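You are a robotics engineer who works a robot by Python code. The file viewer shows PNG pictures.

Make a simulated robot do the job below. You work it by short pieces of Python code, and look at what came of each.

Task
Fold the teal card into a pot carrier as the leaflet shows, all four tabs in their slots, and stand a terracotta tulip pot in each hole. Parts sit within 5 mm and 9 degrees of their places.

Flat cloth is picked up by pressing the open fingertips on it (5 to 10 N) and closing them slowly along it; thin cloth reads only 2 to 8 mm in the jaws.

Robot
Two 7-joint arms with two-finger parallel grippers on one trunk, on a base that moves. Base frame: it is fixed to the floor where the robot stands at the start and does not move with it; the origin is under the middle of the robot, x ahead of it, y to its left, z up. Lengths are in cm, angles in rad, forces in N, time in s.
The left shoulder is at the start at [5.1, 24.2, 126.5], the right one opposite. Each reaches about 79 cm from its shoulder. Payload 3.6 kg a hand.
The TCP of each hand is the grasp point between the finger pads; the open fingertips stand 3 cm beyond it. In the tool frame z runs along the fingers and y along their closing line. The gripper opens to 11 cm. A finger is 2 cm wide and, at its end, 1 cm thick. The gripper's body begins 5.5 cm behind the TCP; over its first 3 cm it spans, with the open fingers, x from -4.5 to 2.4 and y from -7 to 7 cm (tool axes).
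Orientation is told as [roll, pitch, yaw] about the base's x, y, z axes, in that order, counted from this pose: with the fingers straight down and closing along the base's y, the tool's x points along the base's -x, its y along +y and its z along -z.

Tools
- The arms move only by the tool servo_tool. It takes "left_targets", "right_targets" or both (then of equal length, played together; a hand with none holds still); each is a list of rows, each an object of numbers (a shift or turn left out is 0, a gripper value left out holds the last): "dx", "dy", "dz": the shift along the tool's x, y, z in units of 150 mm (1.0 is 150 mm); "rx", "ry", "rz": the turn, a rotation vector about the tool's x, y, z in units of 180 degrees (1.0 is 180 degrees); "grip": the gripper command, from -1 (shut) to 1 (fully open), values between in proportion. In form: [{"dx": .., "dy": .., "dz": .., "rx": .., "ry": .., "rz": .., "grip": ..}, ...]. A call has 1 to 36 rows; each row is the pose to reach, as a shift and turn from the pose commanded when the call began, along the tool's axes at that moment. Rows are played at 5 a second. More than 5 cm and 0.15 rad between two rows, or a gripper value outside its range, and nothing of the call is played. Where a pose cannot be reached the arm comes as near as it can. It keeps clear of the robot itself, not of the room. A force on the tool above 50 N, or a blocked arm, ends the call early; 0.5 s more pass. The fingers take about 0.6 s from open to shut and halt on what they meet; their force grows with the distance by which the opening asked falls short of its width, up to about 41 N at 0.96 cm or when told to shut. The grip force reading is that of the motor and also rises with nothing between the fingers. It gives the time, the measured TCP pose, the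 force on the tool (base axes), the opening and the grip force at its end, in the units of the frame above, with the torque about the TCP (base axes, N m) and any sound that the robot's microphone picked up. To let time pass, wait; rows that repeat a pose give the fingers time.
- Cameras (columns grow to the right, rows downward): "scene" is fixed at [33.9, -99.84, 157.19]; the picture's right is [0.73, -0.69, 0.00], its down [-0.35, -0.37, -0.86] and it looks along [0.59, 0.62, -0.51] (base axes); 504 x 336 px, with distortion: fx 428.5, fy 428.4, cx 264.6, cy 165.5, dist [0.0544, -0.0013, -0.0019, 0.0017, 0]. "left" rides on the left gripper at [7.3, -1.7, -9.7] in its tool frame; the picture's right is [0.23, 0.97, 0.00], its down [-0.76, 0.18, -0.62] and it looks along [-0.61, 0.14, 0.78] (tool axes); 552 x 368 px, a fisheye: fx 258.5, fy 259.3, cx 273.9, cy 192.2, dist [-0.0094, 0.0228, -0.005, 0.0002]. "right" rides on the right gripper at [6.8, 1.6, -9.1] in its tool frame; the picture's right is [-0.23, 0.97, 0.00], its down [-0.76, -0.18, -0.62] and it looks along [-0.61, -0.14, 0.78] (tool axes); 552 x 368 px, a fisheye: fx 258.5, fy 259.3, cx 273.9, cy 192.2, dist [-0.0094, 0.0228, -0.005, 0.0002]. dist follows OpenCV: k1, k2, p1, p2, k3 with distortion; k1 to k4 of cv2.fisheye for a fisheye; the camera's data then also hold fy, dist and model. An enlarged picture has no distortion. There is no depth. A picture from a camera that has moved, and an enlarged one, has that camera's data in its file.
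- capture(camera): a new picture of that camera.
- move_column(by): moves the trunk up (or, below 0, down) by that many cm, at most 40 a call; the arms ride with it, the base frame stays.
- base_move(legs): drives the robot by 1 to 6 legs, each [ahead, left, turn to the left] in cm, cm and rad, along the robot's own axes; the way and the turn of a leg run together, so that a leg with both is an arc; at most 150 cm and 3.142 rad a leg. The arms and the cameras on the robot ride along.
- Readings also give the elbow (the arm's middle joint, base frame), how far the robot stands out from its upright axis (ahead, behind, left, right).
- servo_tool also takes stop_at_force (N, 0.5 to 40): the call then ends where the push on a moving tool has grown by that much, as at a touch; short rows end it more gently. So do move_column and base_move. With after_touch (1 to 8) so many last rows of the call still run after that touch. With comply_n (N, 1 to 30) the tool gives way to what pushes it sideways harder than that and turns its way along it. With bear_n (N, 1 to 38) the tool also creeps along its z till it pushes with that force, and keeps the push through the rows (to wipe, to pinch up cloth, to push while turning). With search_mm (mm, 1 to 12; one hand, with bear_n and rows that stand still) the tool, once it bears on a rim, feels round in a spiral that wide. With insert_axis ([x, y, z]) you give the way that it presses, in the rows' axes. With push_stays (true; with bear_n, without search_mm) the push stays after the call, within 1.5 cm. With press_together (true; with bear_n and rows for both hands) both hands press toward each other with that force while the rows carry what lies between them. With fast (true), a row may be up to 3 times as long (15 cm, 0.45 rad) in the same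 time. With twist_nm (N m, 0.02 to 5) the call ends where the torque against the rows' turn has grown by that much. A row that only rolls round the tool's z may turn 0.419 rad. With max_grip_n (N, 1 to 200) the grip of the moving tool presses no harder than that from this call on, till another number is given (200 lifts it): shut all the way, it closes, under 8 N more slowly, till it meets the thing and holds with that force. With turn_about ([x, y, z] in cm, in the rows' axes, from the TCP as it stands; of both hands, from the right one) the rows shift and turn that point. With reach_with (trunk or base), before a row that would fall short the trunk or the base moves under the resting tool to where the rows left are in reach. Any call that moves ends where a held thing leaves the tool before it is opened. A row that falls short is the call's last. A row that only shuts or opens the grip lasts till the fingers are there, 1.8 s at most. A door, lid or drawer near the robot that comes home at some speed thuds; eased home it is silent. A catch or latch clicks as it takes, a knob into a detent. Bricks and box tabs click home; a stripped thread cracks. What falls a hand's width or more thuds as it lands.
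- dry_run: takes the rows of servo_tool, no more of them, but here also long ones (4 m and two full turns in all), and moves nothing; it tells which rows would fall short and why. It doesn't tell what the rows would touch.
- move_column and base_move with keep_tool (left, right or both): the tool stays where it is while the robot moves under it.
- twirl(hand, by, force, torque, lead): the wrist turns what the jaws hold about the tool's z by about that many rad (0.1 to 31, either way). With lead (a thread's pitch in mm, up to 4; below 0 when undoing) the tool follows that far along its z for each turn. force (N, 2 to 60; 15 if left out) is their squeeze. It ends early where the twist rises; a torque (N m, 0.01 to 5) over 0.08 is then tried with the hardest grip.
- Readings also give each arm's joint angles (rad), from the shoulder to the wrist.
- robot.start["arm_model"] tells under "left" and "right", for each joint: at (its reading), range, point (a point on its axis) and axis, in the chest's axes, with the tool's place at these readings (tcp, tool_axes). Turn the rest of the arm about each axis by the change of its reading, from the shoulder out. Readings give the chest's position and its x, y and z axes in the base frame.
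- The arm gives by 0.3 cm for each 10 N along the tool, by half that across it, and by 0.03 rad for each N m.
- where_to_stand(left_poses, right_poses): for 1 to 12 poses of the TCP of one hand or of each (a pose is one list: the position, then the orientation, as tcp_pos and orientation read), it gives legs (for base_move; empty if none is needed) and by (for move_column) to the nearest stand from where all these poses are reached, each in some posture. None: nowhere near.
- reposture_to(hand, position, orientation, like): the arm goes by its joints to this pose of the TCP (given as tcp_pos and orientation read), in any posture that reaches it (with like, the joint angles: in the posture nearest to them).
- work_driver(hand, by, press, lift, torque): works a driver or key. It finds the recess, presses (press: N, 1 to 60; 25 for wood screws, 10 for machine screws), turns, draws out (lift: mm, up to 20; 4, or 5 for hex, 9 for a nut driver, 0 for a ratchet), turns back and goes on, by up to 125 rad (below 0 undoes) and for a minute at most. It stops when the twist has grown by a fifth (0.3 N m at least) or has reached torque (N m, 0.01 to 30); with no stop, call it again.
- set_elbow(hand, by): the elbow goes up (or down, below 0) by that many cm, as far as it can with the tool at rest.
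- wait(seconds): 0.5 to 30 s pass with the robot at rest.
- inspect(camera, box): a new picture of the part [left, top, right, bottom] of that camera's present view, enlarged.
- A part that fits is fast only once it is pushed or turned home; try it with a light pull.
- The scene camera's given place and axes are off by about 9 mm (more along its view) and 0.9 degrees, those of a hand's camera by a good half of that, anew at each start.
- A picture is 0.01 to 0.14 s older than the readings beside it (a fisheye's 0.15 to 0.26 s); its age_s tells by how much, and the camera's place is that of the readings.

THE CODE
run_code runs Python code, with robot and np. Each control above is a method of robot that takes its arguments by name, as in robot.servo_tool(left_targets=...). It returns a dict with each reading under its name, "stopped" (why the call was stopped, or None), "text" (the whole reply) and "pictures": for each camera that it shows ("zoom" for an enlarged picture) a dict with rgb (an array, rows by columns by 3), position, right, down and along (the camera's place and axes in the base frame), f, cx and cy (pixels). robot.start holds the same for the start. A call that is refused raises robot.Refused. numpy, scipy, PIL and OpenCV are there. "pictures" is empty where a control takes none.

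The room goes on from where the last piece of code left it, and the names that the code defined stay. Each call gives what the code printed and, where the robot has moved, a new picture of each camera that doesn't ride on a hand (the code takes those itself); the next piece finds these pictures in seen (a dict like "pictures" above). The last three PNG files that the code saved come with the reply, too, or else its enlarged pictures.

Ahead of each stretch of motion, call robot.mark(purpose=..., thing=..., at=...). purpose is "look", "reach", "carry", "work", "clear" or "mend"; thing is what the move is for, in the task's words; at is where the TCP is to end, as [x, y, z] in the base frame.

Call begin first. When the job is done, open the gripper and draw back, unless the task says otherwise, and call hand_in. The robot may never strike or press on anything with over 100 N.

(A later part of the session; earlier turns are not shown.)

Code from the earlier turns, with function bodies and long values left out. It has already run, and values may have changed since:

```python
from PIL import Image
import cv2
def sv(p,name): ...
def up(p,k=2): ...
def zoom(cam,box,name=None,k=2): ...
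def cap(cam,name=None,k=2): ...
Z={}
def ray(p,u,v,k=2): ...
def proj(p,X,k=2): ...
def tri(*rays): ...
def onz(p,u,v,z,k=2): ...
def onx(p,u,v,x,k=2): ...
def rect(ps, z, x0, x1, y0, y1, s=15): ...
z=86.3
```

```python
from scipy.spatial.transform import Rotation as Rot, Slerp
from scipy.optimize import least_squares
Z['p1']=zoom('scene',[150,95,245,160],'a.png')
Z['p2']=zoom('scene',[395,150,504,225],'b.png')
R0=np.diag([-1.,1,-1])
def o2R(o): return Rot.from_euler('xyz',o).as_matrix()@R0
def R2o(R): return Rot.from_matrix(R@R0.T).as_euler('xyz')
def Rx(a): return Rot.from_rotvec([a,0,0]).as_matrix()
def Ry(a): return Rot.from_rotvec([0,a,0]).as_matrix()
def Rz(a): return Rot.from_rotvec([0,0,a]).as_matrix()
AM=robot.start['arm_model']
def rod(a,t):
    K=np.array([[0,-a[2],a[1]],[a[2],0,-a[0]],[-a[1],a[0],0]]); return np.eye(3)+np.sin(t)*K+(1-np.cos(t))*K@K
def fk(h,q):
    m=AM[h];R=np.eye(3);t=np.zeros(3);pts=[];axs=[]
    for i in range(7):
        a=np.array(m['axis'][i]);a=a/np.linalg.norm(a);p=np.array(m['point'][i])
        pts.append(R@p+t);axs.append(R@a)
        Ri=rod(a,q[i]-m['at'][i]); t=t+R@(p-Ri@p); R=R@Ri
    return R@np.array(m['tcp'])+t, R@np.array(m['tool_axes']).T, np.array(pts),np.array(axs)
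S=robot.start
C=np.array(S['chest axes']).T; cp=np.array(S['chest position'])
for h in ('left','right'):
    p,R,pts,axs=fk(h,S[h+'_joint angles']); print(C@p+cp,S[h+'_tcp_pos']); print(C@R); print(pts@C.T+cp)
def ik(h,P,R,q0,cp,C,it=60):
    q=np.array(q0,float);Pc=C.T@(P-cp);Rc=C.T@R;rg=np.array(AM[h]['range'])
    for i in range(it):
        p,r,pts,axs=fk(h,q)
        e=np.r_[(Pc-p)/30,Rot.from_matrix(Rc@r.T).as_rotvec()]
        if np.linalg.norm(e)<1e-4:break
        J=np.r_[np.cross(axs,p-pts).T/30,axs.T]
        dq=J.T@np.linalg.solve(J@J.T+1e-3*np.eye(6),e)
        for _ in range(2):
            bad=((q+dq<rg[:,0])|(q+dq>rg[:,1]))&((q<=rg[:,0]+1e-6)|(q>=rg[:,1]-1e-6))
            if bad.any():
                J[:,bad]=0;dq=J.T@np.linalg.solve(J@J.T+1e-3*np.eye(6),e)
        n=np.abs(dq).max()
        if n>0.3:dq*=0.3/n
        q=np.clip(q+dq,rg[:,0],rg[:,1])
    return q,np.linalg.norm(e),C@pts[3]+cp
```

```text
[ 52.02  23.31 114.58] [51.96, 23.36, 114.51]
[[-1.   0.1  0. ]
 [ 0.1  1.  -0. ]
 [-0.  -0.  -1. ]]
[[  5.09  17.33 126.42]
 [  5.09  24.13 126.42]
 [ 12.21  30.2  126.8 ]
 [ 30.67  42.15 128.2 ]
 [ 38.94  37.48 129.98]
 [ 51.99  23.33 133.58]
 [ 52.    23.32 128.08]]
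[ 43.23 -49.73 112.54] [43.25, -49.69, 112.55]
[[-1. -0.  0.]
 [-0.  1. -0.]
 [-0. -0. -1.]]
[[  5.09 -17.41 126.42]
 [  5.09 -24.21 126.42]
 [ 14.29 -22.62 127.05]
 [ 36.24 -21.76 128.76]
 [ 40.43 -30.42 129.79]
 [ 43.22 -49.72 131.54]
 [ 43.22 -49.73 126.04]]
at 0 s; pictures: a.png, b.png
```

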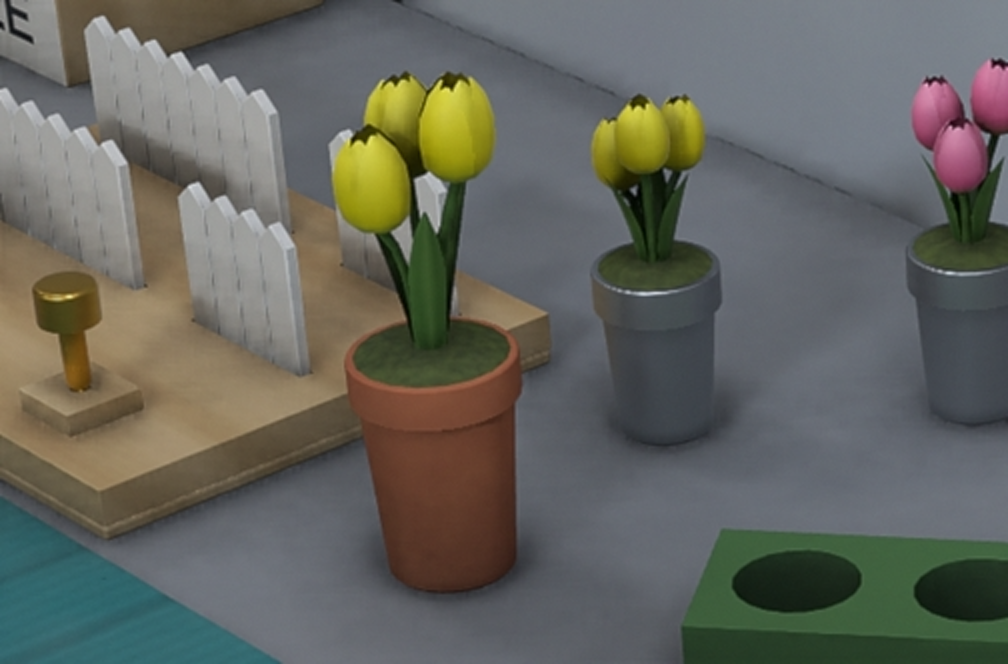

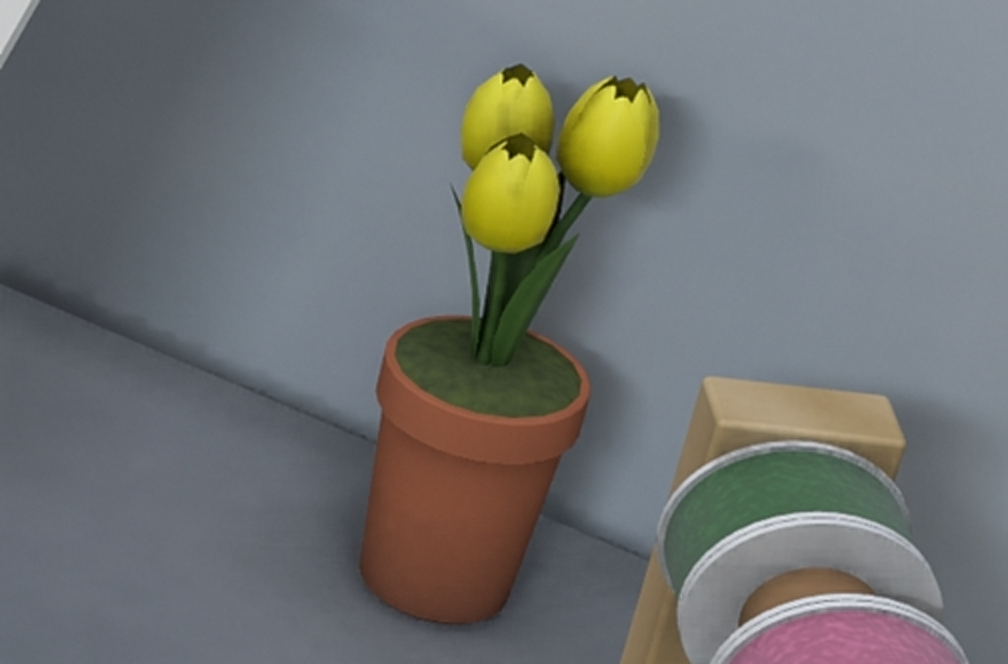

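```python
SG={'left':1,'right':-1}
B,L1,L2,L3=10.5,5.25,8.75,4.85
def Rstart(h,flip=False):
    s=SG[h]; x=np.array([0,-s,0.])*(-1 if flip else 1); z=np.array([1.,0,0]); return np.stack([x,np.cross(z,x),z],1)
def Rhold(h,t=np.radians(30)):
    s=SG[h]; return Rx(-s*t)@o2R([0,0,s*np.pi/2])
def foldpose(h,th,O,g=2.4,flip=False):
    s=SG[h];a=np.cumsum(np.radians(th))
    u=B+L1*np.cos(a[0])+L2*np.cos(a[1])+g*np.cos(a[2]); w=L1*np.sin(a[0])+L2*np.sin(a[1])+g*np.sin(a[2])
    return O+np.array([-0.8,s*u,w]),Rx(s*a[2])@Rstart(h,flip)
def interp(p0,R0_,p1,R1,n):
    sl=Slerp([0,1],Rot.from_matrix([R0_,R1]))
    return [(p0+(p1-p0)*t,sl(t).as_matrix()) for t in np.arange(1,n+1)/n]
def torows(p0,R0_,poses,grips=None):
    rows=[]
    for i,(p,R) in enumerate(poses):
        d=R0_.T@(np.array(p)-p0)/15; rv=Rot.from_matrix(R0_.T@R).as_rotvec()/np.pi
        r=dict(dx=d[0],dy=d[1],dz=d[2],rx=rv[0],ry=rv[1],rz=rv[2]); r={k:float(v) for k,v in r.items()}
        if grips is not None and grips[i] is not None: r['grip']=float(grips[i])
        rows.append(r)
    return rows
for rx in (22,30):
  O=np.array([80.-rx,0,86.3])
  for h in ('right','left'):
    for flip in (False,True):
        q=np.array(S[h+'_joint angles']);p0=np.array(S[h+'_tcp_pos']);Rr=o2R(S[h+'_orientation'])
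        ps_,Rs_=foldpose(h,[0,0,0],O,flip=flip)
        for p,R in interp(p0,Rr,ps_,Rs_,20): q,e,el=ik(h,p,R,q,cp,C)
        print(rx,h,flip,'start',q,round(e,3),el)
        for t in np.arange(5,91,5):
            p,R=foldpose(h,[t,t,t],O,flip=flip);q,e,el=ik(h,p,R,q,cp,C)
            if t%30==0: print('   ',t,q,round(e,3),el)
```

```text
22 right False start [ 1.29 -0.24  2.57  1.3   2.86  1.86  1.44] 0.106 [ 32.79 -18.19 113.08]
    30 [ 1.56 -0.4   2.57  1.56  2.86  1.86 -0.06] 0.232 [ 34.04 -13.48 121.07]
    60 [ 1.37 -0.4   2.57  1.15  2.86  1.77 -1.74] 0.505 [ 32.58 -13.48 115.88]
    90 [ 1.28 -0.4   2.57  0.95  2.86  1.41 -3.  ] 0.557 [ 31.53 -13.48 113.48]
22 right True start [ 0.18  0.01  0.08  1.25  2.86 -0.28  1.98] 0.0 [ 10.9  -24.67  95.64]
    30 [ 0.2   0.21 -0.36  1.73  2.12  0.5   0.97] 0.0 [ 11.28 -29.72  96.21]
    60 [ 0.43  0.14 -0.81  1.55  1.78  0.94 -0.42] 0.0 [ 17.4  -26.46  97.7 ]
    90 [ 0.51 -0.01 -0.98  1.06  1.45  1.02 -1.53] 0.0 [ 19.42 -21.61  98.68]
22 left False start [ 0.18 -0.02  0.13  1.25 -0.59  0.3   1.96] 0.0 [10.99 23.8  95.65]
    30 [ 0.23  0.28 -0.44  1.73 -0.78 -0.58  1.36] 0.0 [12.05 31.66 96.81]
    60 [ 0.55  0.24 -1.01  1.56 -0.71 -1.13  0.25] 0.0 [20.43 29.17 99.56]
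    90 [ 0.74  0.08 -1.43  1.07 -0.67 -1.33 -0.78] 0.0 [ 24.43  23.86 101.77]
22 left True start [ 1.01  0.61 -1.99  1.25 -0.51 -1.41  1.37] 0.0 [ 25.94  39.86 109.1 ]
    30 [ 1.46  0.57 -2.27  1.73  0.01 -1.72 -0.3 ] 0.0 [ 31.67  39.05 119.14]
    60 [ 1.59  0.02 -2.52  1.56  0.58 -1.95 -1.55] 0.0 [ 36.1   22.97 122.02]
    90 [ 1.3  -0.14 -2.57  1.18  0.54 -1.95 -3.  ] 0.126 [ 32.96  18.24 113.35]
30 right False start [ 1.24 -0.35  2.57  1.53  2.86  2.16  1.34] 0.051 [ 31.41 -15.06 112.09]
    30 [ 1.45 -0.4   2.57  1.65  2.86  2.12 -0.17] 0.338 [ 33.28 -13.48 117.93]
    60 [ 1.21 -0.4   2.57  1.13  2.86  2.05 -1.95] 0.607 [ 30.48 -13.48 111.53]
    90 [ 1.2  -0.4   2.57  1.    2.86  1.56 -3.  ] 0.669 [ 30.42 -13.48 111.42]
30 right True start [-0.08  0.01  0.08  1.53  2.86 -0.26  1.99] 0.0 [  2.75 -24.66  95.18]
    30 [-0.06  0.22 -0.33  1.99  2.07  0.52  0.93] 0.0 [  3.47 -30.06  95.69]
    60 [ 0.15  0.12 -0.74  1.81  1.67  0.92 -0.53] 0.0 [  9.2  -26.04  95.42]
    90 [ 0.19 -0.01 -0.81  1.37  1.27  0.94 -1.65] 0.0 [ 10.43 -21.87  95.64]
30 left False start [-0.06 -0.15  0.26  1.53 -1.07  0.38  2.32] 0.0 [ 3.51 20.34 95.36]
    30 [ 0.05  0.44 -0.54  1.99 -0.83 -0.77  1.53] 0.0 [ 6.54 36.04 97.47]
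    60 [ 0.41  0.32 -1.08  1.81 -0.71 -1.31  0.25] 0.0 [16.09 31.62 98.05]
    90 [ 0.61  0.19 -1.47  1.37 -0.63 -1.54 -0.82] 0.0 [21.03 27.13 99.61]
30 left True start [ 0.98  0.72 -2.09  1.53 -0.43 -1.69  1.4 ] 0.0 [ 23.81  42.82 109.62]
    30 [ 1.42  0.63 -2.33  1.99  0.08 -2.04 -0.21] 0.0 [ 30.37  40.82 118.38]
    60 [ 1.52  0.08 -2.46  1.81  0.74 -2.37 -1.4 ] 0.0 [ 35.78  24.71 120.08]
    90 [ 1.28 -0.15 -2.57  1.37  0.69 -2.19 -2.97] 0.0 [ 32.73  17.92 113.02]
at 0 s; pictures: none, as the robot has not moved
```

```python
rng=np.random.default_rng(0)
def sols(h,P,R,cp,C,n=60):
    rg=np.array(AM[h]['range']);out=[]
    for i in range(n):
        q0=rng.uniform(rg[:,0],rg[:,1]);q0[:4]=[rng.uniform(0,1.5),rng.uniform(0,1),rng.uniform(-2,0),1.5]
        q,e,el=ik(h,P,R,q0,cp,C)
        if e<1e-3: out.append((q,el))
    out.sort(key=lambda t:(t[0][5]>0,t[0][2]))
    return out
O=np.array([80.-26,0,86.3])
for name,(P,R) in dict(hold=(O+[5.2,7+1.5,2.6],Rhold('left')),hold0=(O+[5.2,7,3],o2R([0,0,0])),holdm=(O+[5.2,7,3],o2R([0,0,-np.pi/2])),start=foldpose('left',[0,0,0],O),end=foldpose('left',[90,90,90],O)).items():
    print(name);last=None
    for q,el in sols('left',P,R,cp,C):
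        if q[2]>0.2 or q[1]>1.57: continue
        if last is None or abs(q[2]-last)>0.3: print('  ',q,el);last=q[2]
```

```text
hold
   [ 1.47  0.17 -2.18  0.7   2.86 -1.03  1.95] [ 35.43  27.1  119.15]
   [ 1.38  0.22 -1.86  0.7   2.53 -1.11  2.08] [ 34.76  28.09 117.14]
   [ 1.19  0.22 -1.29  0.7   2.04 -1.34  2.24] [ 33.27  28.12 113.3 ]
   [ 1.07  0.16 -0.89  0.7   1.73 -1.52  2.29] [ 32.15  26.74 110.82]
   [ 0.95 -0.16  0.13  0.7   0.92 -1.87  2.19] [ 30.48  19.61 108.61]
   [ 1.57  0.08 -2.57  0.7  -0.32  0.97 -1.9 ] [ 35.98  24.98 121.17]
   [ 1.39  0.21 -1.9   0.7  -1.17  1.1  -1.67] [ 34.85  28.01 117.4 ]
   [ 1.27  0.23 -1.52  0.7  -1.6   1.24 -1.64] [ 33.89  28.39 114.82]
   [ 1.16  0.21 -1.18  0.7  -1.98  1.39 -1.67] [ 32.95  27.85 112.55]
   [ 1.02  0.1  -0.66  0.7  -2.54  1.62 -1.81] [ 31.58  25.5  109.73]
   [ 0.95 -0.16  0.14  0.7   2.86  1.87 -2.14] [ 30.47  19.58 108.61]
hold0
   [ 1.54 -0.16 -2.55  0.5   2.78 -1.24  0.83] [ 35.15  17.5  120.51]
   [ 1.41 -0.06 -1.89  0.5   2.13 -1.44  0.99] [ 34.9  19.4 118. ]
   [ 1.31 -0.05 -1.49  0.5   1.78 -1.57  1.04] [ 34.38  19.62 116.21]
   [ 1.22 -0.08 -1.11  0.5   1.46 -1.69  1.04] [ 33.69  19.14 114.6 ]
   [ 1.14 -0.14 -0.68  0.5   1.08 -1.79  1.  ] [ 32.82  17.85 113.23]
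   [ 1.09 -0.25 -0.22  0.5   0.64 -1.84  0.91] [ 32.    15.91 112.61]
   [ 1.08 -0.34  0.17  0.5   0.25 -1.82  0.79] [ 31.52  14.13 112.86]
   [ 1.54 -0.16 -2.57  0.5  -1.04  1.24 -3.  ] [ 35.15  17.47 120.59]
   [ 1.4  -0.06 -1.85  0.5  -1.88  1.45 -2.98] [ 34.87  19.45 117.86]
   [ 1.11 -0.19 -0.46  0.5   2.86  1.83  2.95] [ 32.4   16.97 112.81]
   [ 1.08 -0.29 -0.05  0.5   2.45  1.84  2.84] [ 31.75  15.11 112.63]
holdm
   [ 1.39 -0.06 -1.79  0.5   2.04 -1.47 -0.57] [ 34.8   19.48 117.57]
   [ 1.3  -0.05 -1.45  0.5   1.75 -1.58 -0.53] [ 34.3   19.56 116.03]
   [ 1.23 -0.08 -1.13  0.5   1.47 -1.68 -0.53] [ 33.73  19.15 114.7 ]
   [ 1.16 -0.12 -0.82  0.5   1.2  -1.77 -0.55] [ 33.1   18.3  113.62]
   [ 1.09 -0.22 -0.31  0.5   0.73 -1.84 -0.64] [ 32.15  16.3  112.69]
   [ 1.08 -0.32  0.08  0.5   0.34 -1.83 -0.75] [ 31.62  14.53 112.77]
   [ 1.54 -0.17 -2.57  0.5  -1.04  1.24  1.71] [ 35.14  17.44 120.53]
   [ 1.44 -0.08 -2.02  0.5  -1.68  1.39  1.74] [ 35.02  19.12 118.6 ]
   [ 1.35 -0.05 -1.65  0.5  -2.11  1.52  1.71] [ 34.61  19.59 116.91]
   [ 1.27 -0.06 -1.33  0.5  -2.47  1.62  1.64] [ 34.1   19.47 115.51]
   [ 1.11 -0.19 -0.46  0.5   2.86  1.83  1.38] [ 32.4   16.95 112.83]
   [ 1.08 -0.28 -0.1   0.5   2.5   1.84  1.28] [ 31.84  15.36 112.64]
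start
   [ 1.26  0.48 -2.56  1.4  -0.02 -1.84 -1.41] [ 30.36  37.05 113.12]
   [ 1.03  0.66 -2.1   1.4  -0.42 -1.58 -1.73] [ 25.47  41.24 109.87]
   [ 0.81  0.72 -1.73  1.4  -0.68 -1.38 -1.92] [ 21.63  42.51 107.17]
   [ 0.57  0.71 -1.34  1.4  -0.93 -1.16 -2.08] [ 17.6   42.39 104.24]
   [ 0.33  0.62 -0.93  1.4  -1.22 -0.9  -2.23] [ 13.27  40.47 100.97]
   [ 0.11  0.38 -0.42  1.4  -1.76 -0.5  -2.27] [ 8.47 34.61 97.08]
   [ 0.05  0.14 -0.09  1.4  -2.63 -0.27 -1.8 ] [ 6.77 28.33 95.41]
   [ 1.26  0.47 -2.56  1.4   1.96  1.85  0.57] [ 30.45  36.92 113.19]
   [ 0.76  0.72 -1.65  1.4   1.66  1.33  0.43] [ 20.74  42.61 106.53]
   [ 0.57  0.71 -1.34  1.4   1.58  1.16  0.42] [ 17.54  42.38 104.19]
   [ 0.07  0.27 -0.26  1.4   0.87  0.37  0.8 ] [ 7.4  31.71 96.1 ]
   [ 0.04  0.03  0.05  1.4  -0.29  0.25  1.76] [ 6.69 25.28 95.15]
end
   [ 1.29 -0.15 -2.56  1.23  0.58 -1.99  0.06] [ 32.79  17.78 113.2 ]
   [ 1.08  0.06 -2.12  1.23  0.07 -1.85 -0.32] [ 30.42  23.39 107.99]
   [ 0.9   0.13 -1.81  1.23 -0.27 -1.68 -0.56] [ 27.28  25.4  104.33]
   [ 0.71  0.15 -1.51  1.23 -0.59 -1.48 -0.77] [ 23.51  25.83 101.13]
   [ 0.49  0.09 -1.14  1.23 -0.97 -1.2  -0.98] [18.45 24.33 98.08]
   [ 0.31 -0.03 -0.81  1.23 -1.34 -0.93 -1.1 ] [14.04 21.15 96.54]
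   [ 0.16 -0.24 -0.45  1.23 -1.88 -0.61 -1.09] [ 9.93 15.62 96.65]
   [ 0.98  0.1  -1.95  1.23  1.93  1.76  1.59] [ 28.79  24.7  105.93]
   [ 0.75  0.15 -1.58  1.23  1.74  1.53  1.52] [ 24.47  25.86 101.85]
   [ 0.57  0.12 -1.27  1.23  1.58  1.3   1.5 ] [20.33 25.14 99.06]
   [ 0.29 -0.05 -0.77  1.23  1.28  0.89  1.56] [13.45 20.56 96.43]
   [ 0.16 -0.24 -0.44  1.23  0.93  0.6   1.75] [ 9.84 15.44 96.69]
at 0 s; pictures: none, as the robot has not moved
```

```python
for h in ('left','right'):
  p0=np.array(S[h+'_tcp_pos']);Rr=o2R(S[h+'_orientation'])
  for rx in (26,32):
    O=np.array([80.-rx,0,86.3])
    for flip in (False,True):
        ps_,Rs_=foldpose(h,[0,0,0],O,flip=flip)
        poses=interp(p0,Rr,ps_,Rs_,4)+[foldpose(h,[t,t,t],O,flip=flip) for t in np.arange(5,91,5)]
        try:
            r=robot.dry_run(**{h+'_targets':torows(p0,Rr,poses)}); print(h,rx,flip,r['text'])
        except robot.Refused as e: print('refused',e)
print(r.keys())
```

```text
left 26 False every row is in reach
left 26 True left hand would fall short: row 11, 12, 13, 14, 15, 16, 17, 18, 19, 20 (row 11: the arm would meet the robot's body; short by 0.4 cm and 0.908 rad; another posture of the arm reaches the last pose; with reach_with the robot looks for a place from which the rows are in reach)
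left 32 False every row is in reach
left 32 True left hand would fall short: row 11 (row 11: the arm would meet the robot's body; short by 1.5 cm and 3.7 rad; another posture of the arm reaches the last pose; with reach_with the robot looks for a place from which the rows are in reach)
right 26 False right hand would fall short: row 4, 5, 6, 7, 8, 9, 10, 11, 12, 13, 14, 15, 16, 17, 18, 19, 20, 21, 22 (row 4: joint 3, 5 at its end (1 is at the shoulder); short by 1.8 cm and 0.105 rad; another posture of the arm reaches the last pose; with reach_with the robot looks for a place from which the rows are in reach)
right 26 True right hand would fall short: row 3, 4, 5, 6, 7, 8, 9, 10, 11, 12, 13, 14, 15, 16, 17, 18, 19, 20, 21, 22 (row 3: joint 2, 3, 5 at its end (1 is at the shoulder); short by 7.7 cm and 0.436 rad; another posture of the arm reaches the last pose; with reach_with the robot looks for a place from which the rows are in reach)
right 32 False right hand would fall short: row 4, 5, 6, 7, 8, 9, 10, 11, 12, 13, 14, 15, 16, 17, 18, 19, 20, 21, 22 (row 4: joint 2, 3, 5 at its end (1 is at the shoulder); short by 0.9 cm and 0.052 rad; another posture of the arm reaches the last pose; with reach_with the robot looks for a place from which the rows are in reach)
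right 32 True right hand would fall short: row 3, 4, 5, 6, 7, 8, 9, 10, 11, 12, 13, 14, 15, 16, 17, 18, 19, 20, 21, 22 (row 3: joint 2, 3 at its end (1 is at the shoulder); short by 8.1 cm and 0.471 rad; another posture of the arm reaches the last pose; with reach_with the robot looks for a place from which the rows are in reach)
dict_keys(['stopped', 'text', 'right hand would fall short', 'pictures'])
at 0 s; pictures: scene
```

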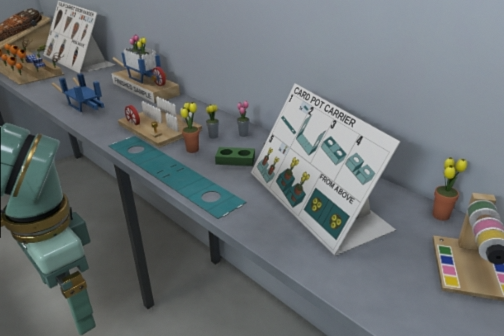

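```python
O=np.array([80.-30,0,86.3])
P,R=foldpose('right',[0,0,0],O)
for q0 in ([0,0.05,0.05,1.5,-0.4,0.3,1.8],[0,0.2,-0.2,1.5,0.5,0.3,1.1]):
  q,e,el=ik('right',P,R,q0,cp,C);print('start',q,e,el)
  qs=q.copy()
  for p,R_ in interp(P,R,P+[-7,0,6],R,5):
    q,e,el=ik('right',p,R_,q,cp,C);print(q,round(e,4),el)
  q=qs
  for t in np.arange(2,91,2):
    p,R_=foldpose('right',[t,t,t],O);q,e,el=ik('right',p,R_,q,cp,C)
    if t%10==0: print('   ',t,q,round(e,3),el)
print(P,R2o(R),o2R(R2o(R))-R)
for k,u,v in [('l1',0,437),('l1',889,499),('l1',0,365),('l1',1100,442),('r1',70,540),('r1',1100,385),('r1',75,513),('r1',1100,348)]:
    print(k,onz(Z[k],u,v,86.3))
```

```text
start [-0.08  0.01  0.07  1.53 -0.37  0.26  1.83] 4.561827671257682e-05 [  2.73 -24.85  95.19]
[-0.14  0.02  0.06  1.62 -0.36  0.21  1.85] 0.0 [  1.   -25.09  95.37]
[-0.19  0.03  0.06  1.71 -0.35  0.17  1.87] 0.0 [ -0.66 -25.33  95.65]
[-0.24  0.04  0.05  1.79 -0.34  0.14  1.89] 0.0 [ -2.27 -25.58  96.  ]
[-0.3   0.05  0.05  1.87 -0.33  0.1   1.9 ] 0.0 [ -3.83 -25.82  96.43]
[-0.35  0.05  0.05  1.94 -0.32  0.07  1.92] 0.0 [ -5.36 -26.04  96.95]
    10 [-0.12  0.03  0.03  1.74 -0.57  0.05  1.62] 0.0 [  1.53 -25.21  95.31]
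    20 [-0.12  0.1  -0.11  1.9  -0.74 -0.2   1.43] 0.0 [  1.48 -26.93  95.42]
    30 [-0.06  0.21 -0.32  1.99 -0.81 -0.5   1.17] 0.0 [  3.36 -29.75  95.64]
    40 [ 0.05  0.26 -0.54  2.   -0.82 -0.76  0.82] 0.0 [  6.44 -30.73  95.81]
    50 [ 0.16  0.25 -0.72  1.93 -0.84 -0.95  0.44] 0.0 [  9.49 -30.06  95.96]
    60 [ 0.25  0.22 -0.88  1.81 -0.87 -1.09  0.08] 0.0 [ 12.12 -28.84  96.24]
    70 [ 0.33  0.19 -1.02  1.66 -0.89 -1.2  -0.27] 0.0 [ 14.26 -27.65  96.66]
    80 [ 0.4   0.16 -1.13  1.51 -0.9  -1.28 -0.61] 0.0 [ 15.95 -26.73  97.15]
    90 [ 0.46  0.15 -1.24  1.37 -0.88 -1.34 -0.97] 0.0 [ 17.27 -26.22  97.63]
start [-0.08  0.17 -0.11  1.53  0.52  0.29  1.08] 5.4346482412093444e-05 [  2.89 -29.28  95.59]
[-0.14  0.16 -0.08  1.62  0.53  0.24  1.07] 0.0 [  1.12 -28.98  95.71]
[-0.19  0.15 -0.06  1.71  0.54  0.2   1.06] 0.0 [ -0.57 -28.64  95.93]
[-0.25  0.13 -0.03  1.79  0.55  0.16  1.06] 0.0 [ -2.21 -28.29  96.23]
[-0.3   0.12 -0.01  1.87  0.56  0.12  1.06] 0.0 [ -3.8  -27.93  96.61]
[-0.35  0.11  0.01  1.94  0.57  0.09  1.06] 0.0 [ -5.34 -27.59  97.08]
    10 [-0.12  0.06  0.    1.74  0.31  0.04  0.78] 0.0 [  1.53 -26.07  95.35]
    20 [-0.13 -0.03 -0.01  1.9   0.04 -0.13  0.52] 0.0 [  1.26 -23.3   95.34]
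    30 [-0.12 -0.09 -0.09  1.99 -0.25 -0.26  0.26] 0.0 [  1.51 -21.03  95.46]
    40 [-0.11 -0.15 -0.21  2.   -0.57 -0.34  0.01] 0.0 [  1.95 -19.05  95.68]
    50 [-0.09 -0.19 -0.32  1.93 -0.91 -0.38 -0.21] 0.0 [  2.47 -17.43  95.95]
    60 [-0.06 -0.19 -0.42  1.81 -1.24 -0.46 -0.37] 0.0 [  3.42 -17.04  95.97]
    70 [-0.   -0.16 -0.52  1.66 -1.43 -0.58 -0.57] 0.0 [  4.97 -17.71  95.78]
    80 [ 0.05 -0.14 -0.58  1.51 -1.56 -0.68 -0.85] 0.0 [  6.44 -18.19  95.71]
    90 [ 0.09 -0.13 -0.61  1.37 -1.65 -0.75 -1.16] 0.0 [  7.6  -18.61  95.7 ]
[ 49.2 -26.9  86.3] [ 1.57  0.   -1.57] [[-0.  0.  0.]
 [ 0.  0.  0.]
 [ 0.  0. -0.]]
l1 [85.1  11.34 86.3 ]
l1 [84.41 32.84 86.3 ]
l1 [82.69 11.47 86.3 ]
l1 [81.79 37.48 86.3 ]
r1 [ 85.87 -12.52  86.3 ]
r1 [85.13 29.04 86.3 ]
r1 [ 83.74 -12.88  86.3 ]
r1 [82.54 27.14 86.3 ]
at 0 s; pictures: none, as the robot has not moved
```

```python
ST=dict(S)
def upd(r,show=True):
    global ST,cp,C
    for k,v in r.items():
        if k not in('pictures',): ST[k]=v
    cp=np.array(ST['chest position']);C=np.array(ST['chest axes']).T
    if show: print(r['text'])
    return r
def pose(h): return np.array(ST[h+'_tcp_pos'],float),o2R(ST[h+'_orientation'])
robot.mark(purpose='reach',thing='teal card',at=[42,-27,93])
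r=upd(robot.reposture_to(hand='right',position=[42,-27,93],orientation=[np.pi/2,0,-np.pi/2],like=[-0.35,0.1,0,1.94,-0.3,0.08,1.9]))
p0,Rr=pose('right')
ps_,Rs_=foldpose('right',[0,0,0],O)
poses=interp(p0,Rr,ps_,Rs_,3)+[foldpose('right',[t,t,t],O) for t in np.arange(3,91,3)]
print(robot.dry_run(right_targets=torows(p0,Rr,poses))['text'])
```

```text
time_s: 4.0
left_tcp_pos: [51.94, 23.36, 114.52]
left_orientation: [0.0, 0.001, -0.097]
left_ft_force: [0.7, 1.0, -0.3]
left_moment: [0.01, 0.02, 0.0]
left_opening: 10.99
left_grip_force: 0.0
left_joint angles: [1.707, 0.705, -1.422, 1.525, 2.368, -2.183, 1.496]
left_elbow: [30.69, 42.09, 128.26]
right_tcp_pos: [41.97, -26.95, 92.92]
right_orientation: [1.57, -0.001, -1.574]
right_ft_force: [0.3, -0.5, 0.4]
right_moment: [0.03, 0.02, 0.02]
right_opening: 10.99
right_grip_force: 0.1
right_joint angles: [-0.36, 0.058, 0.045, 1.969, -0.284, 0.054, 1.897]
right_elbow: [-5.5, -26.17, 97.13]
trunk travel left (down, up): [-38.0, 38.3]
robot x, y, heading: [-0.14, 0.09, -0.006]
stands out: [57.3, 32.5, 49.2, 32.4]
chest position: [3.1, 0.06, 126.63]
chest axes: [[0.9963, 0.0, -0.0856], [0.0, 1.0, 0.0], [0.0856, 0.0, 0.9963]]
right hand would fall short: row 24, 25, 26, 27, 28, 29, 30, 31, 32, 33 (row 24: the arm would meet the robot's body; short by 0.6 cm and 2.932 rad; another posture of the arm reaches the last pose; with reach_with the robot looks for a place from which the rows are in reach)
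at 4 s; pictures: scene
```

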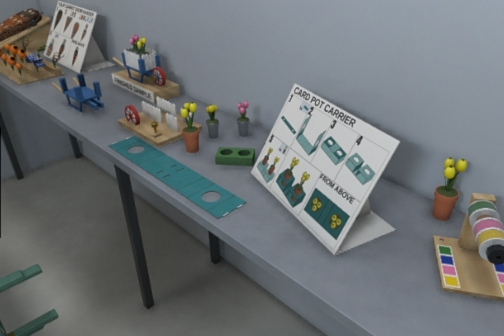

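```python
def torows(p0,R0_,poses,grips=None):
    rows=[];prev=np.zeros(3)
    for i,(p,R) in enumerate(poses):
        d=R0_.T@(np.array(p)-p0)/15; rv=Rot.from_matrix(R0_.T@R).as_rotvec()/np.pi
        n=np.linalg.norm(rv)
        if n>1e-6:
            alt=rv*(1-2/n)
            if np.linalg.norm(alt-prev)<np.linalg.norm(rv-prev): rv=alt
        prev=rv
        r=dict(dx=d[0],dy=d[1],dz=d[2],rx=rv[0],ry=rv[1],rz=rv[2]); r={k:float(v) for k,v in r.items()}
        if grips is not None and grips[i] is not None: r['grip']=float(grips[i])
        rows.append(r)
    return rows
for rx,dy in ((24,0),(27,0),(30,0),(33,0)):
    O=np.array([80.-rx,dy,86.3])
    p0,Rr=pose('right')
    ps_,Rs_=foldpose('right',[0,0,0],O)
    poses=interp(p0,Rr,ps_,Rs_,3)+[foldpose('right',[t,t,t],O) for t in np.arange(3,91,3)]
    print(rx,robot.dry_run(right_targets=torows(p0,Rr,poses))['text'])
    p0,Rr=pose('left')
    ph=O+[5.2,7+1.5,2.6]
    ps_,Rs_=foldpose('left',[0,0,0],O)
    poses=interp(p0,Rr,ph+[5.5,0,0],Rhold('left'),3)+[(ph,Rhold('left')),(ph+[0,3,6],Rhold('left'))]+interp(ph+[0,3,6],Rhold('left'),ps_+[-6,0,4],Rs_,4)+[foldpose('left',[t,t,t],O) for t in np.arange(0,91,5)]
    print(rx,robot.dry_run(left_targets=torows(p0,Rr,poses))['text'])
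```

```text
24 every row is in reach
24 left hand would fall short: row 3, 4, 9 (row 3: the arm is stretched; short by 10.2 cm and 0.541 rad; another posture of the arm reaches the last pose; with reach_with the robot looks for a place from which the rows are in reach)
27 every row is in reach
27 left hand would fall short: row 3, 9 (row 3: the arm is stretched; short by 5.3 cm and 0.279 rad; another posture of the arm reaches the last pose; with reach_with the robot looks for a place from which the rows are in reach)
30 every row is in reach
30 every row is in reach
33 every row is in reach
33 every row is in reach
at 4 s; pictures: scene
```

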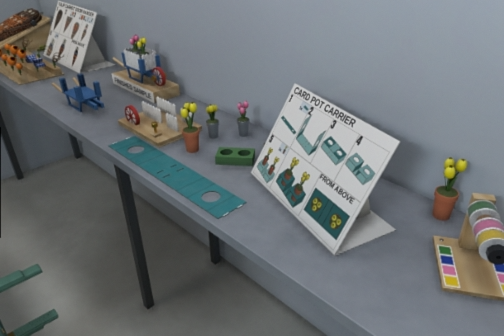

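```python
robot.mark(purpose='reach',thing='teal card',at=[83.3,26.8,114.5])
r=upd(robot.base_move(legs=[[32.1,1.4,0.036]]))
pl=cap('left','a.png'); pr=cap('right','b.png')
```

```text
time_s: 8.2
left_tcp_pos: [83.31, 27.36, 114.58]
left_orientation: [-0.001, 0.001, -0.056]
left_ft_force: [-0.1, -0.3, 1.4]
left_moment: [0.0, -0.01, 0.0]
left_opening: 10.99
left_grip_force: 0.0
left_joint angles: [1.707, 0.705, -1.422, 1.525, 2.368, -2.183, 1.496]
left_elbow: [61.4, 45.24, 128.03]
right_tcp_pos: [75.13, -23.21, 92.87]
right_orientation: [1.572, -0.002, -1.535]
right_ft_force: [0.1, -0.4, 0.4]
right_moment: [0.0, 0.0, 0.03]
right_opening: 10.99
right_grip_force: 0.1
right_joint angles: [-0.358, 0.058, 0.045, 1.967, -0.284, 0.056, 1.897]
right_elbow: [27.49, -24.42, 97.37]
trunk travel left (down, up): [-38.0, 38.3]
robot x, y, heading: [32.29, 1.71, 0.04]
stands out: [57.3, 31.8, 49.2, 32.4]
chest position: [35.22, 2.07, 126.64]
chest axes: [[0.9956, 0.0382, -0.0859], [-0.0383, 0.9993, 0.0], [0.0858, 0.0033, 0.9963]]
at 8 s; pictures: scene, a.png, b.png
```

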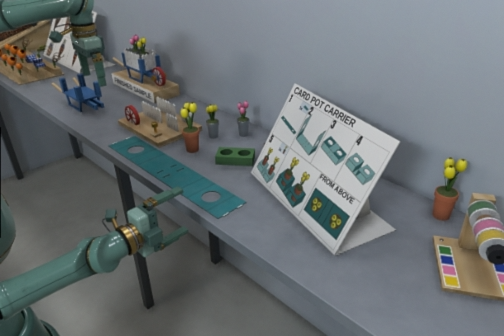

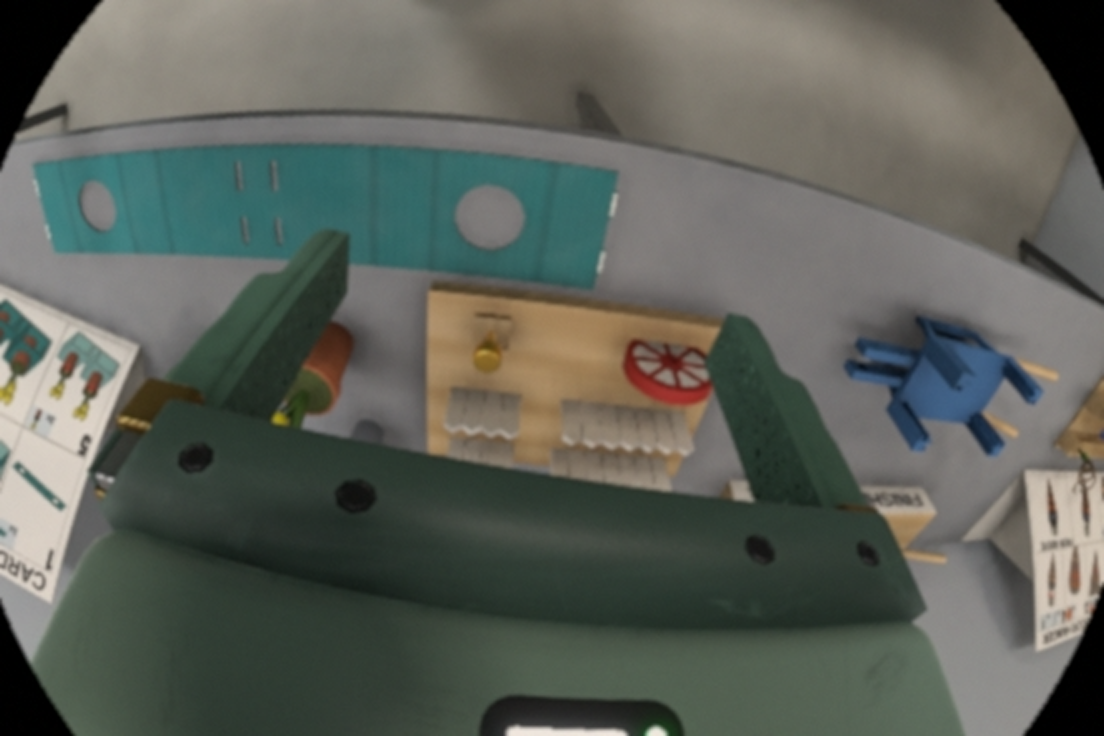

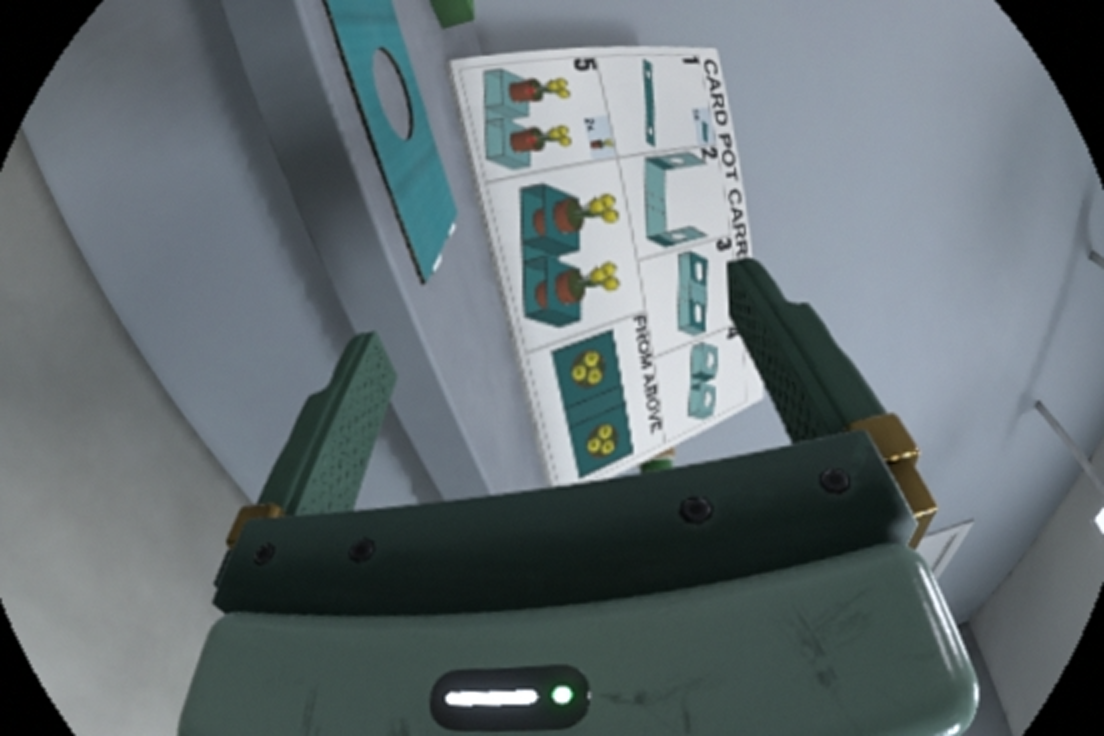

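```python
Z['l2']=zoom('left',[175,50,320,165],'a.png')
Z['l3']=zoom('left',[70,55,200,145],'b.png')
Z['r3']=zoom('right',[150,15,260,155],'c.png')
for k in ('l2','l3','r3'): print(k,{a:b for a,b in Z[k].items() if a!='rgb'})
```

```text
l2 {'position': array([ 75.86,  26.18, 124.24]), 'right': array([-0.17,  0.99,  0.  ]), 'down': array([0.77, 0.13, 0.62]), 'along': array([ 0.61,  0.11, -0.78]), 'f': 844.4, 'cx': 381.6, 'cy': 593.9, 'age_s': 0.179}
l3 {'position': array([ 75.86,  26.18, 124.24]), 'right': array([-0.17,  0.99,  0.  ]), 'down': array([0.77, 0.13, 0.62]), 'along': array([ 0.61,  0.11, -0.78]), 'f': 650.3, 'cx': 745.2, 'cy': 587.5, 'age_s': 0.179}
r3 {'position': array([ 66.  , -17.01,  94.51]), 'right': array([ 0.01, -0.23,  0.97]), 'down': array([-0.6 , -0.78, -0.18]), 'along': array([ 0.8 , -0.58, -0.14]), 'f': 731.1, 'cx': 526.3, 'cy': 657.4, 'age_s': 0.175}
at 8 s; pictures: a.png, b.png, c.png
```

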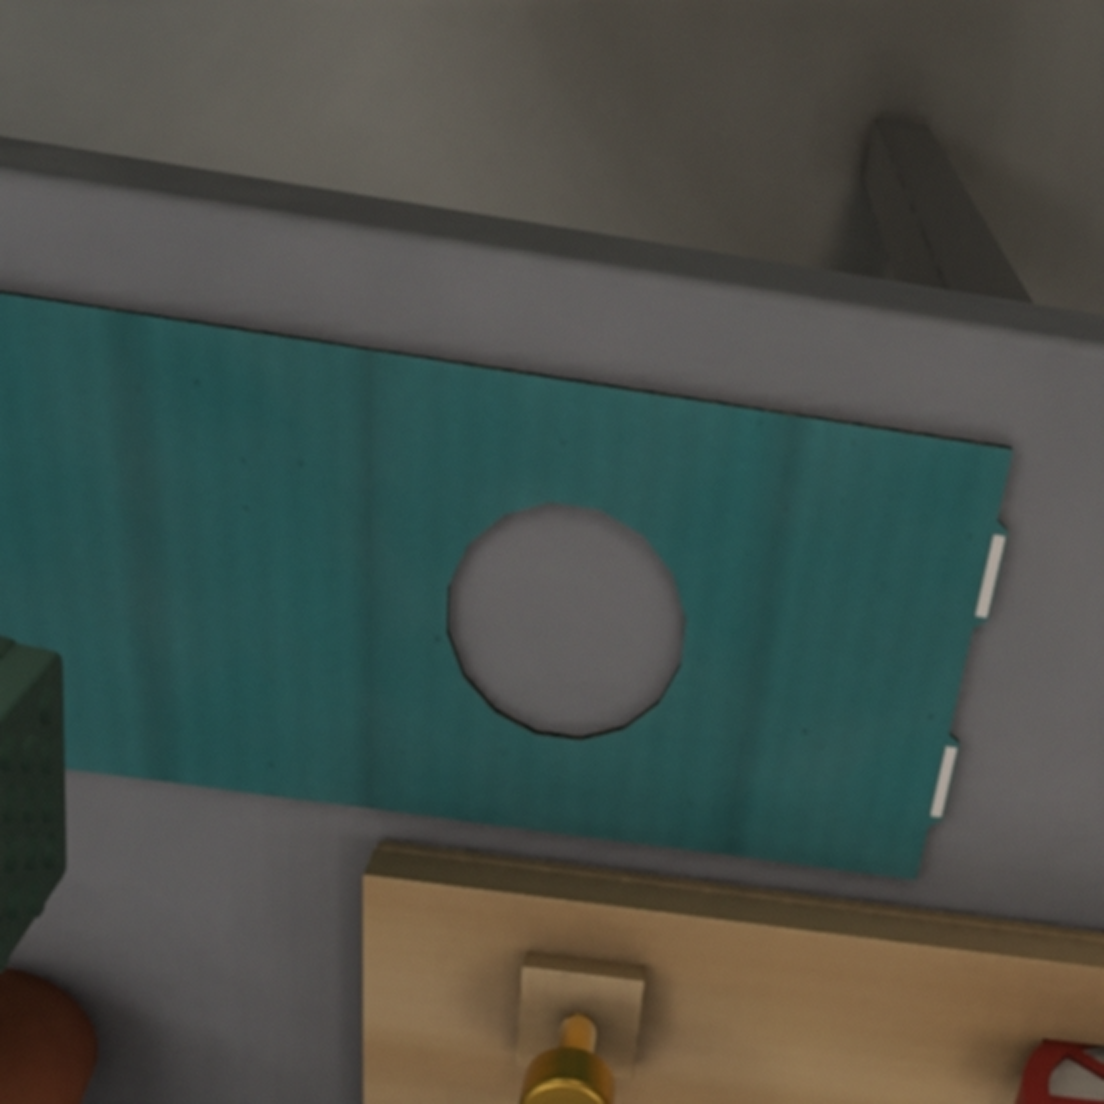

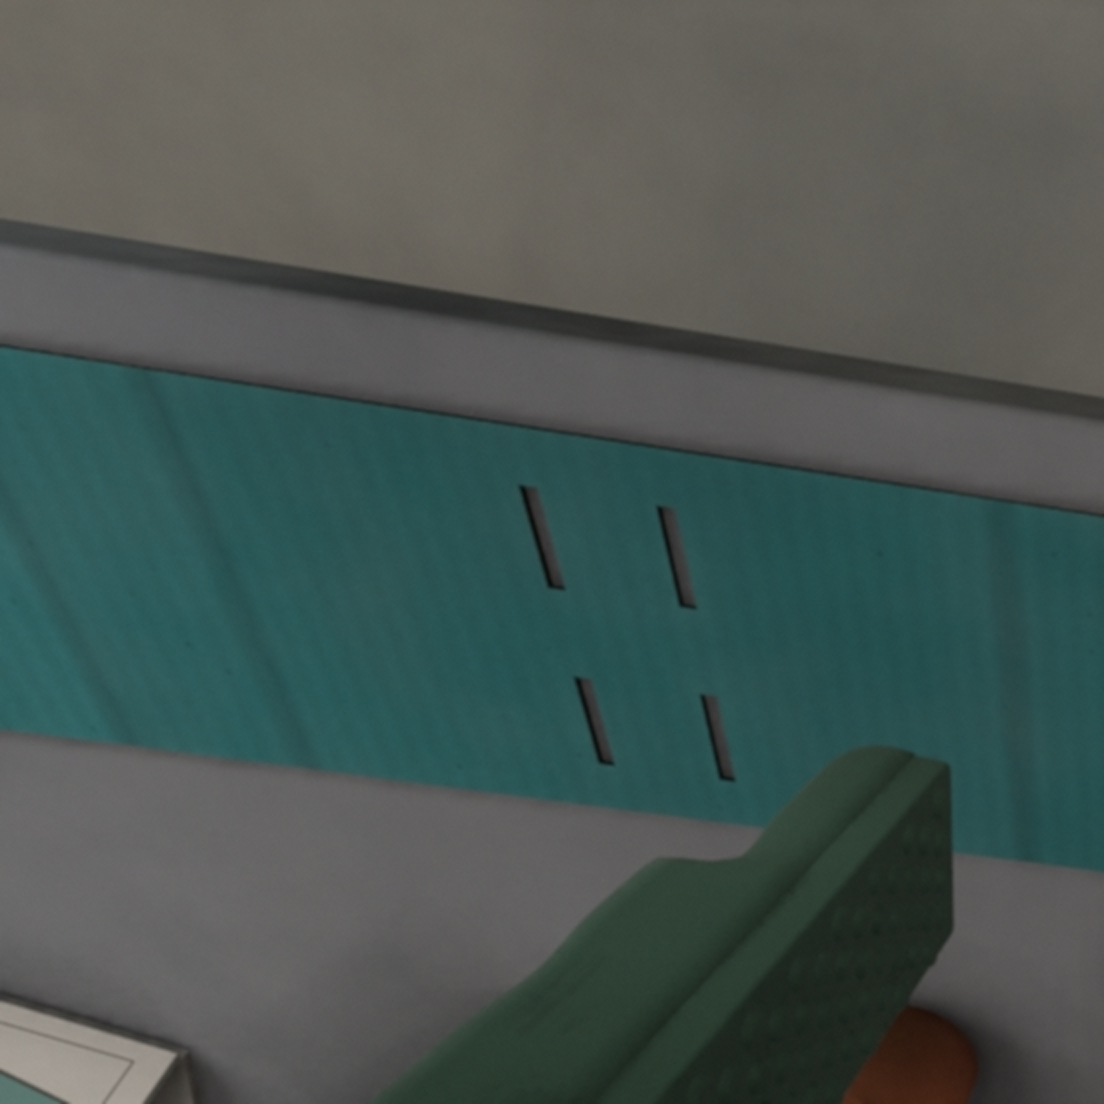

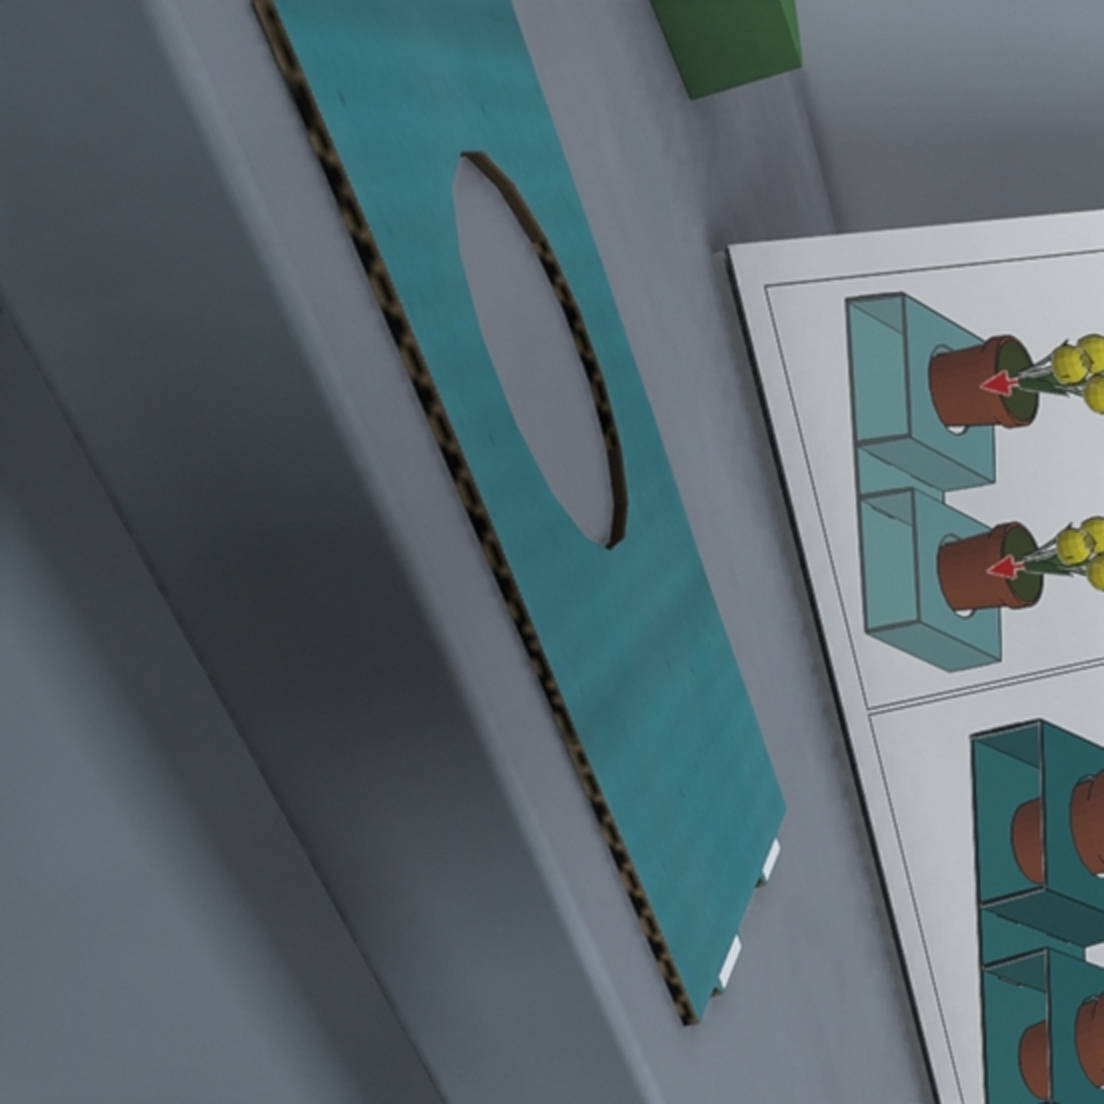

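```python
p=zoom('right',[215,15,400,250]); Image.fromarray(np.rot90(up(p))).save('a.png')
Z['rf']=zoom('right',[140,110,420,260],'b.png')
Z['lf']=zoom('left',[130,100,410,250],'c.png')
```

```text
at 8 s; pictures: a.png, b.png, c.png
```

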